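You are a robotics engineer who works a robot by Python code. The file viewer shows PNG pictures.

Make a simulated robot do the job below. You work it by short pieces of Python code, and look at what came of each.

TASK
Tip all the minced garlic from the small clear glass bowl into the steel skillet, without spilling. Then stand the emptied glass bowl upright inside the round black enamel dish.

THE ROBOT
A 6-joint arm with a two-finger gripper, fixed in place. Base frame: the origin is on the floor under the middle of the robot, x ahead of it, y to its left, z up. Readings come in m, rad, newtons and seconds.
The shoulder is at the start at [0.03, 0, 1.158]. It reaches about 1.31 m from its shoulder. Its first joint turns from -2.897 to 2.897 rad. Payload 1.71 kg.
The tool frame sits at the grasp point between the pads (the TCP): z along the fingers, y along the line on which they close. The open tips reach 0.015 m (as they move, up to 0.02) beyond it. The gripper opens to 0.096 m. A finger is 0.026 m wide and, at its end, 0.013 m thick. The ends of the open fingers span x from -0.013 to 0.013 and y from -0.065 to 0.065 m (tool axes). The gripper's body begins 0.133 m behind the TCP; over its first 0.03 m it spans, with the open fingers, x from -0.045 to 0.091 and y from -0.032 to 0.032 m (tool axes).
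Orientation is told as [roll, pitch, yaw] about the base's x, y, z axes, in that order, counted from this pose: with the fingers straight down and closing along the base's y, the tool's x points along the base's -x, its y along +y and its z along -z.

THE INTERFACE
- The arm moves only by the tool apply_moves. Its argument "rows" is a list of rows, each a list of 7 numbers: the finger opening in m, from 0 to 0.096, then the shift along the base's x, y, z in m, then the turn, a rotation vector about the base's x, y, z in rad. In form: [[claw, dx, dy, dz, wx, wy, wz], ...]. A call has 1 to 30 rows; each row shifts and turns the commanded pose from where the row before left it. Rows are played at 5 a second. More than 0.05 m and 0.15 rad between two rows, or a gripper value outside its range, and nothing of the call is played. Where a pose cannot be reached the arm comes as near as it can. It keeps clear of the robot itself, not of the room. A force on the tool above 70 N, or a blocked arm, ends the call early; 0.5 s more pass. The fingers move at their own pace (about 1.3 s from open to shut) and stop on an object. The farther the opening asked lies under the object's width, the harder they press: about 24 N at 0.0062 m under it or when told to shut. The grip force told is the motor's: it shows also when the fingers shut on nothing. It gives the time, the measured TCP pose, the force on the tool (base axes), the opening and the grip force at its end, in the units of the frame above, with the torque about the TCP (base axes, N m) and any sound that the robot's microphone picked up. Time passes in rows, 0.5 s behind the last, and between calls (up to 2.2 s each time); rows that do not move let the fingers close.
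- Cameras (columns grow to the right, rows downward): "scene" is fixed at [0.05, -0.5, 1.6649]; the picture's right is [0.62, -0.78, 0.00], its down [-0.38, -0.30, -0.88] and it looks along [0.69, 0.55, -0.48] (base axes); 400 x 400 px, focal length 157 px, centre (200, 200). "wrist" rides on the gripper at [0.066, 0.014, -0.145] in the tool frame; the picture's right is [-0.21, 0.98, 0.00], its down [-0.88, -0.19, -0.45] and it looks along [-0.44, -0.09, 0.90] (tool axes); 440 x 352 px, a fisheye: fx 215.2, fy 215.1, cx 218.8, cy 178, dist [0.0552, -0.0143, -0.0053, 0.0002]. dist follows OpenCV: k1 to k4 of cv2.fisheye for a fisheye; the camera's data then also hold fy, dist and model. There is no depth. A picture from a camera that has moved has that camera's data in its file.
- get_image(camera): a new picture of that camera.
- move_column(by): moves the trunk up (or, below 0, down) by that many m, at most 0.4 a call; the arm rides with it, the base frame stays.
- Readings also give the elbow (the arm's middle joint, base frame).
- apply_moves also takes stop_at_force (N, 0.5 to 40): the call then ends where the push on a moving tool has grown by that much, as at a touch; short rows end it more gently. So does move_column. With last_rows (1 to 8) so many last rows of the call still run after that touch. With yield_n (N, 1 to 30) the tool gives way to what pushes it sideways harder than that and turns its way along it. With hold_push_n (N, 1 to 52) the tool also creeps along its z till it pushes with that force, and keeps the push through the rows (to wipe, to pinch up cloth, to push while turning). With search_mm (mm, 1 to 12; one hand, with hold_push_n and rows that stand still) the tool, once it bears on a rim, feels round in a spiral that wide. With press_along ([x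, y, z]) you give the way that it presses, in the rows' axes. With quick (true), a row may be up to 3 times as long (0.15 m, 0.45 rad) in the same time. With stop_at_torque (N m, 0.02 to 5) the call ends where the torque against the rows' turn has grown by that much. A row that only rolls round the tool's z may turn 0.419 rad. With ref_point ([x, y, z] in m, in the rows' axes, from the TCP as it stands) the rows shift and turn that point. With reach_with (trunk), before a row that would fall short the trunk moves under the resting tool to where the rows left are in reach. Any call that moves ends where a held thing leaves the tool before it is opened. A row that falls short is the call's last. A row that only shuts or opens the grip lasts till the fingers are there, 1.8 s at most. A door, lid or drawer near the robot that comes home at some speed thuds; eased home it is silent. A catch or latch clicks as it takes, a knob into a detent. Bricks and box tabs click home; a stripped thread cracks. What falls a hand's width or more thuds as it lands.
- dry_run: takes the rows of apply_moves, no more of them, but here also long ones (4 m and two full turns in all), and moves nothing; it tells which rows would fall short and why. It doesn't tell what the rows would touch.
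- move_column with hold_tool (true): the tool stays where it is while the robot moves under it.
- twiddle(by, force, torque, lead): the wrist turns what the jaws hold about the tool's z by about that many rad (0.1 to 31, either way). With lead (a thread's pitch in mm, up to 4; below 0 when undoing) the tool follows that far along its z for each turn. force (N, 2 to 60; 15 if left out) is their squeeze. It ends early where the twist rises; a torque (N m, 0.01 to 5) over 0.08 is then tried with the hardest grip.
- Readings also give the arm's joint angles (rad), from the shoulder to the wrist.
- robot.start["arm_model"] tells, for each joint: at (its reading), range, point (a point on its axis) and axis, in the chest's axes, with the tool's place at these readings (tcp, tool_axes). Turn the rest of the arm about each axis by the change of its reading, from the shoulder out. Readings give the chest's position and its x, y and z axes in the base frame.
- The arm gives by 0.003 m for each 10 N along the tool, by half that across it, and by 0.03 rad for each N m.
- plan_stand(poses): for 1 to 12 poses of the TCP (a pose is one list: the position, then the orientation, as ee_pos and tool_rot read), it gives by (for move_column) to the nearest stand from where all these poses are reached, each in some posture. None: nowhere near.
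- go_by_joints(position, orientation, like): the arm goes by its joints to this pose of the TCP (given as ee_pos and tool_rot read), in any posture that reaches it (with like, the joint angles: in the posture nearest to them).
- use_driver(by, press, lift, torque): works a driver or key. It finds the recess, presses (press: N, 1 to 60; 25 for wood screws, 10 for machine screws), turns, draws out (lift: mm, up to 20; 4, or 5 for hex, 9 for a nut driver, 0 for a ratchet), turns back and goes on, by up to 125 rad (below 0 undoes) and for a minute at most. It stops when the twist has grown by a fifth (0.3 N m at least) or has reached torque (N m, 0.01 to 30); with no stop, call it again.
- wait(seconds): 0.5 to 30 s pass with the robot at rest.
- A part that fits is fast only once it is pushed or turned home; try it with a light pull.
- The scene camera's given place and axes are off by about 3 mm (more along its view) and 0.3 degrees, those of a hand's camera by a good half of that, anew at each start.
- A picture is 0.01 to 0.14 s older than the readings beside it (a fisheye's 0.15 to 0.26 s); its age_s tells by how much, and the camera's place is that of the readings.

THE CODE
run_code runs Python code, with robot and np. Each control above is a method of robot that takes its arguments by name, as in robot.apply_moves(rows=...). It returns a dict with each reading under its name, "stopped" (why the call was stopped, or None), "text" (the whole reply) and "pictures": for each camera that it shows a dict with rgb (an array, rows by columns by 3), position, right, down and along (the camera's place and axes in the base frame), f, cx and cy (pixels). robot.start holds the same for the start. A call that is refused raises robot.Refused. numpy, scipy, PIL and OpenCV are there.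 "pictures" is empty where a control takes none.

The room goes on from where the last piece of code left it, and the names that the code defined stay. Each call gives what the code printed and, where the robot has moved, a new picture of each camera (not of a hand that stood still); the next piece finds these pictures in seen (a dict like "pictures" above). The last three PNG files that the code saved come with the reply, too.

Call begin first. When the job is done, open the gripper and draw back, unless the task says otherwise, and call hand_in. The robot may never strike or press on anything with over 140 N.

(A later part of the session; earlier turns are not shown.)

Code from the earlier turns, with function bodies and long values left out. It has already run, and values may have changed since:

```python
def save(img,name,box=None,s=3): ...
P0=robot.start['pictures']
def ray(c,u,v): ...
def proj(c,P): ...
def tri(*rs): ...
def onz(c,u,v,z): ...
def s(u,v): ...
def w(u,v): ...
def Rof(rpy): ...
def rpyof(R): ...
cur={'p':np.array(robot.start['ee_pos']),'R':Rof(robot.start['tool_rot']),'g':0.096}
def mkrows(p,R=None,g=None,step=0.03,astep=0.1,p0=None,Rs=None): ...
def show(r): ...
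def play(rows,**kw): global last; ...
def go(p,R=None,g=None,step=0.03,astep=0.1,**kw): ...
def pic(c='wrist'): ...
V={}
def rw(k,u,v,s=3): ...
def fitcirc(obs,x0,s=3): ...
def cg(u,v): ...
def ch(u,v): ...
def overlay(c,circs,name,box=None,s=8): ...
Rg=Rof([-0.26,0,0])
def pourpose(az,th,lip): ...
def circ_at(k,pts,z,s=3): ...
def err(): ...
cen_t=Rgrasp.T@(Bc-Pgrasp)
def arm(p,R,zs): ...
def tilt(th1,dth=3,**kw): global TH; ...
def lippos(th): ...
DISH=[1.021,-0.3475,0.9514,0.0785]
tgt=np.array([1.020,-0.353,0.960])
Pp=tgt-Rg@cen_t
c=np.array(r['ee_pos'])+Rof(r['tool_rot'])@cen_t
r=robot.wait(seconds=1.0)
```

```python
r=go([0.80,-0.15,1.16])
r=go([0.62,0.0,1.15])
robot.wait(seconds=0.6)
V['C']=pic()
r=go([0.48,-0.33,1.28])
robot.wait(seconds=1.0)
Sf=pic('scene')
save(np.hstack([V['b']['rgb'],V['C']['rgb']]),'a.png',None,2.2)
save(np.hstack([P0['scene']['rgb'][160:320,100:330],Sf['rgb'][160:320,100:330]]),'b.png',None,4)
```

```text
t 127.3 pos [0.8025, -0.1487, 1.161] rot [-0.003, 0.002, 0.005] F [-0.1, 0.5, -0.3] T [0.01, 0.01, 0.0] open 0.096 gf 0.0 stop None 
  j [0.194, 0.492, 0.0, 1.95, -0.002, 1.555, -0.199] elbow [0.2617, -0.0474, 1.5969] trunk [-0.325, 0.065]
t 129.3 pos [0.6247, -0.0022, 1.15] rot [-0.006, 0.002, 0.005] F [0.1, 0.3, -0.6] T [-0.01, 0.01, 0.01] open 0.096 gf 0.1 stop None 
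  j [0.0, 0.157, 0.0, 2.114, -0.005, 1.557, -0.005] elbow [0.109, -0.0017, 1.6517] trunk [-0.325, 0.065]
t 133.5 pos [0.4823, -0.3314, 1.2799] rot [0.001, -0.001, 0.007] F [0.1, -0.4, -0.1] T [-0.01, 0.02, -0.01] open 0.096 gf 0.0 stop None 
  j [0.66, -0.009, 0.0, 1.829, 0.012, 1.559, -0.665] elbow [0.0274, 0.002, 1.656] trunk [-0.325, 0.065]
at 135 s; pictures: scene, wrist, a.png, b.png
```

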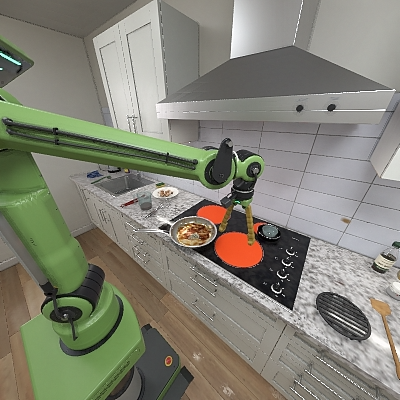

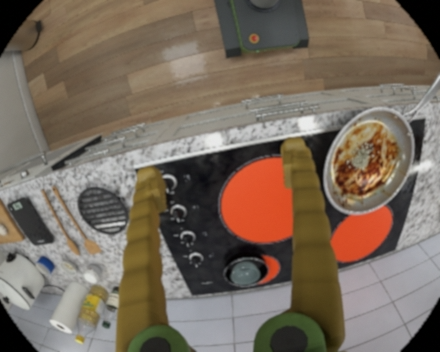

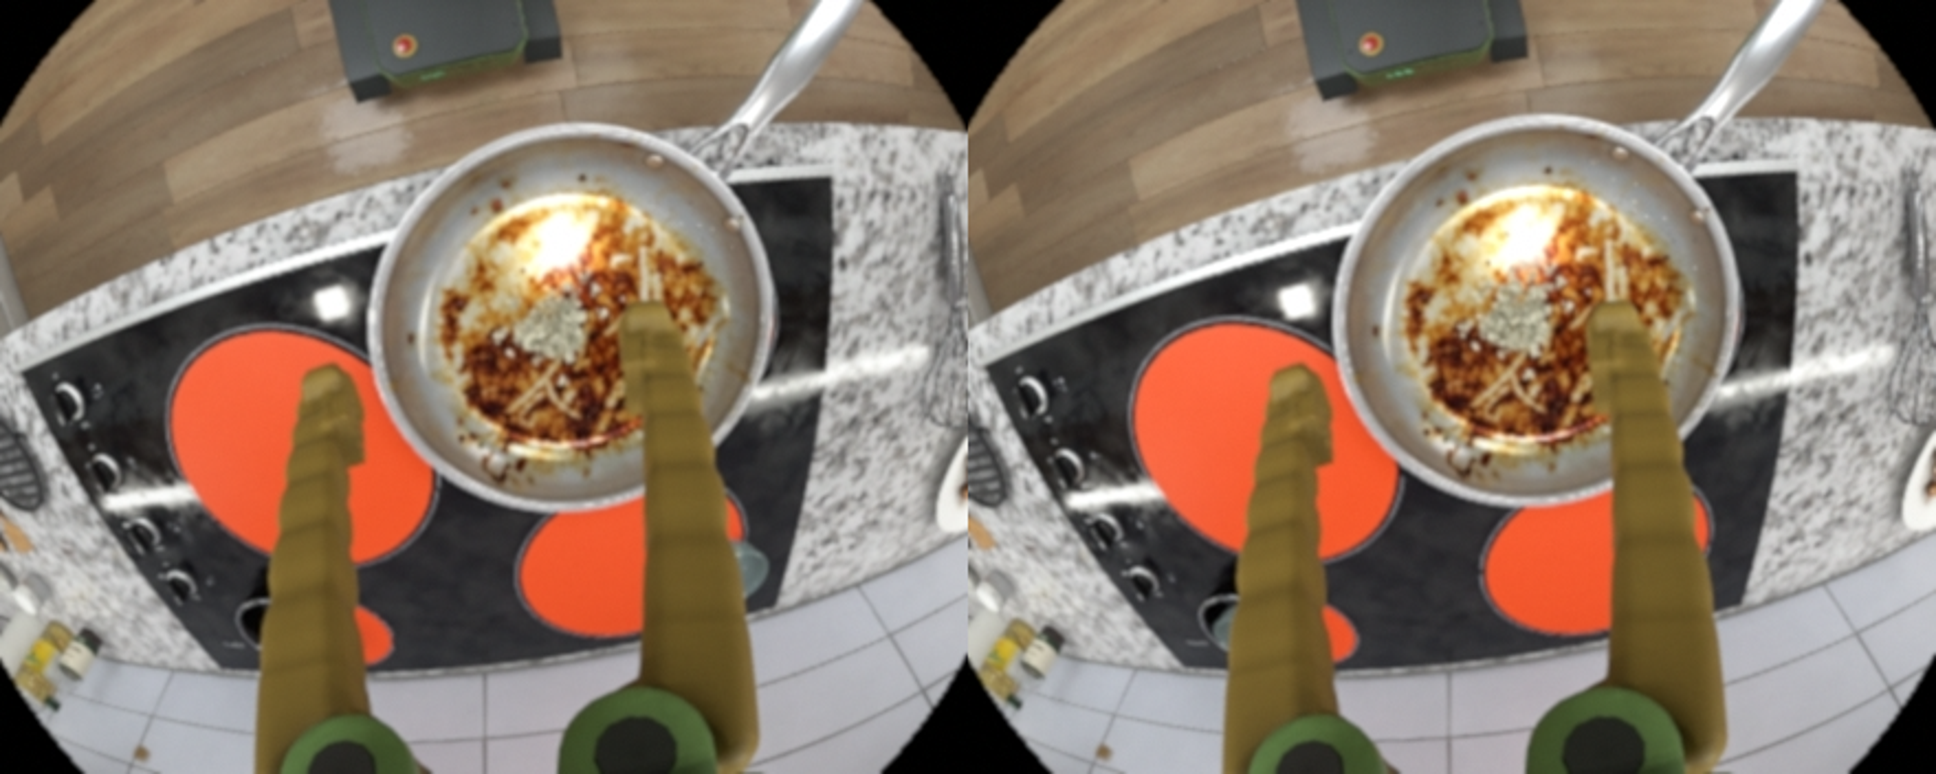

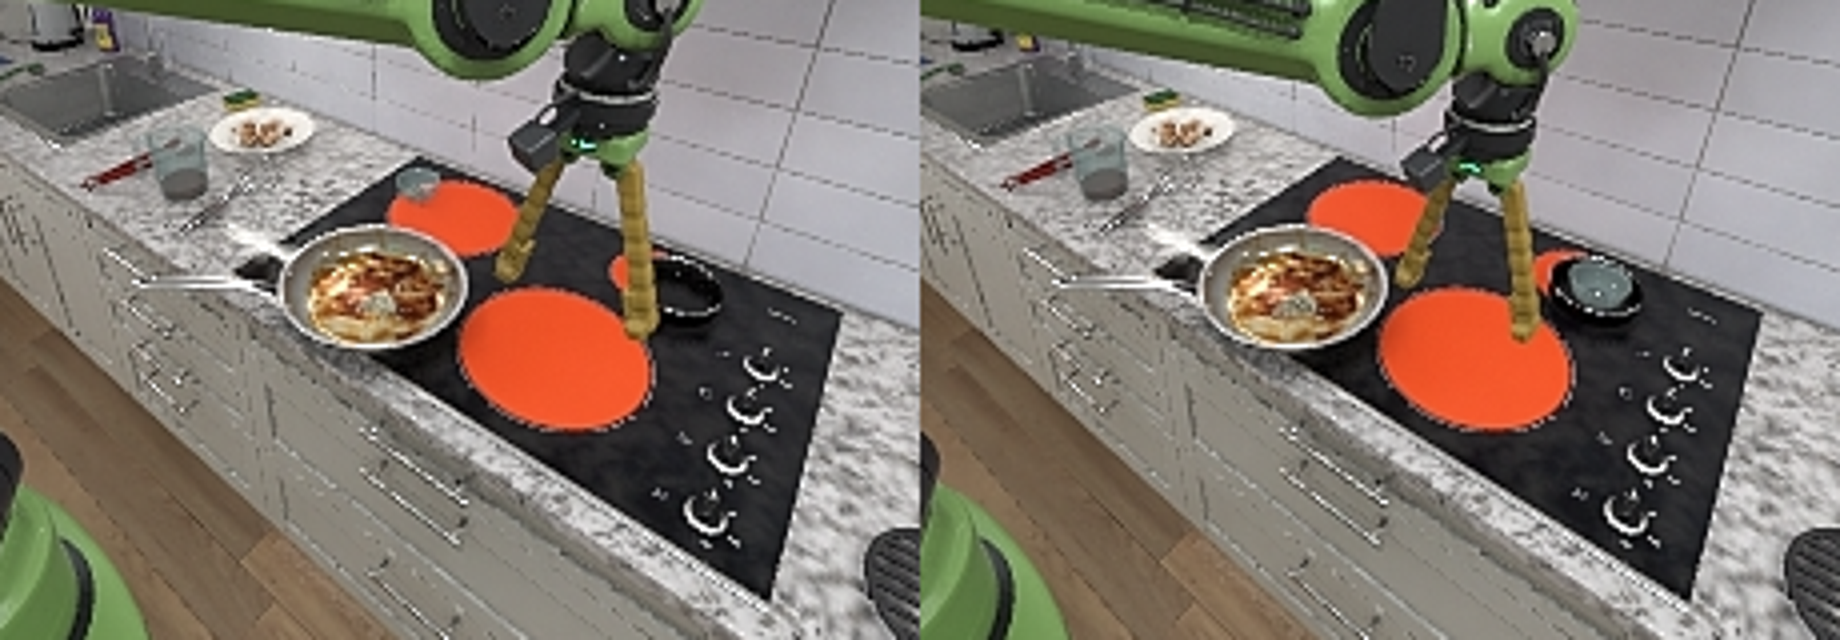

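Request:
hand_in()

```text
Handed in.
```

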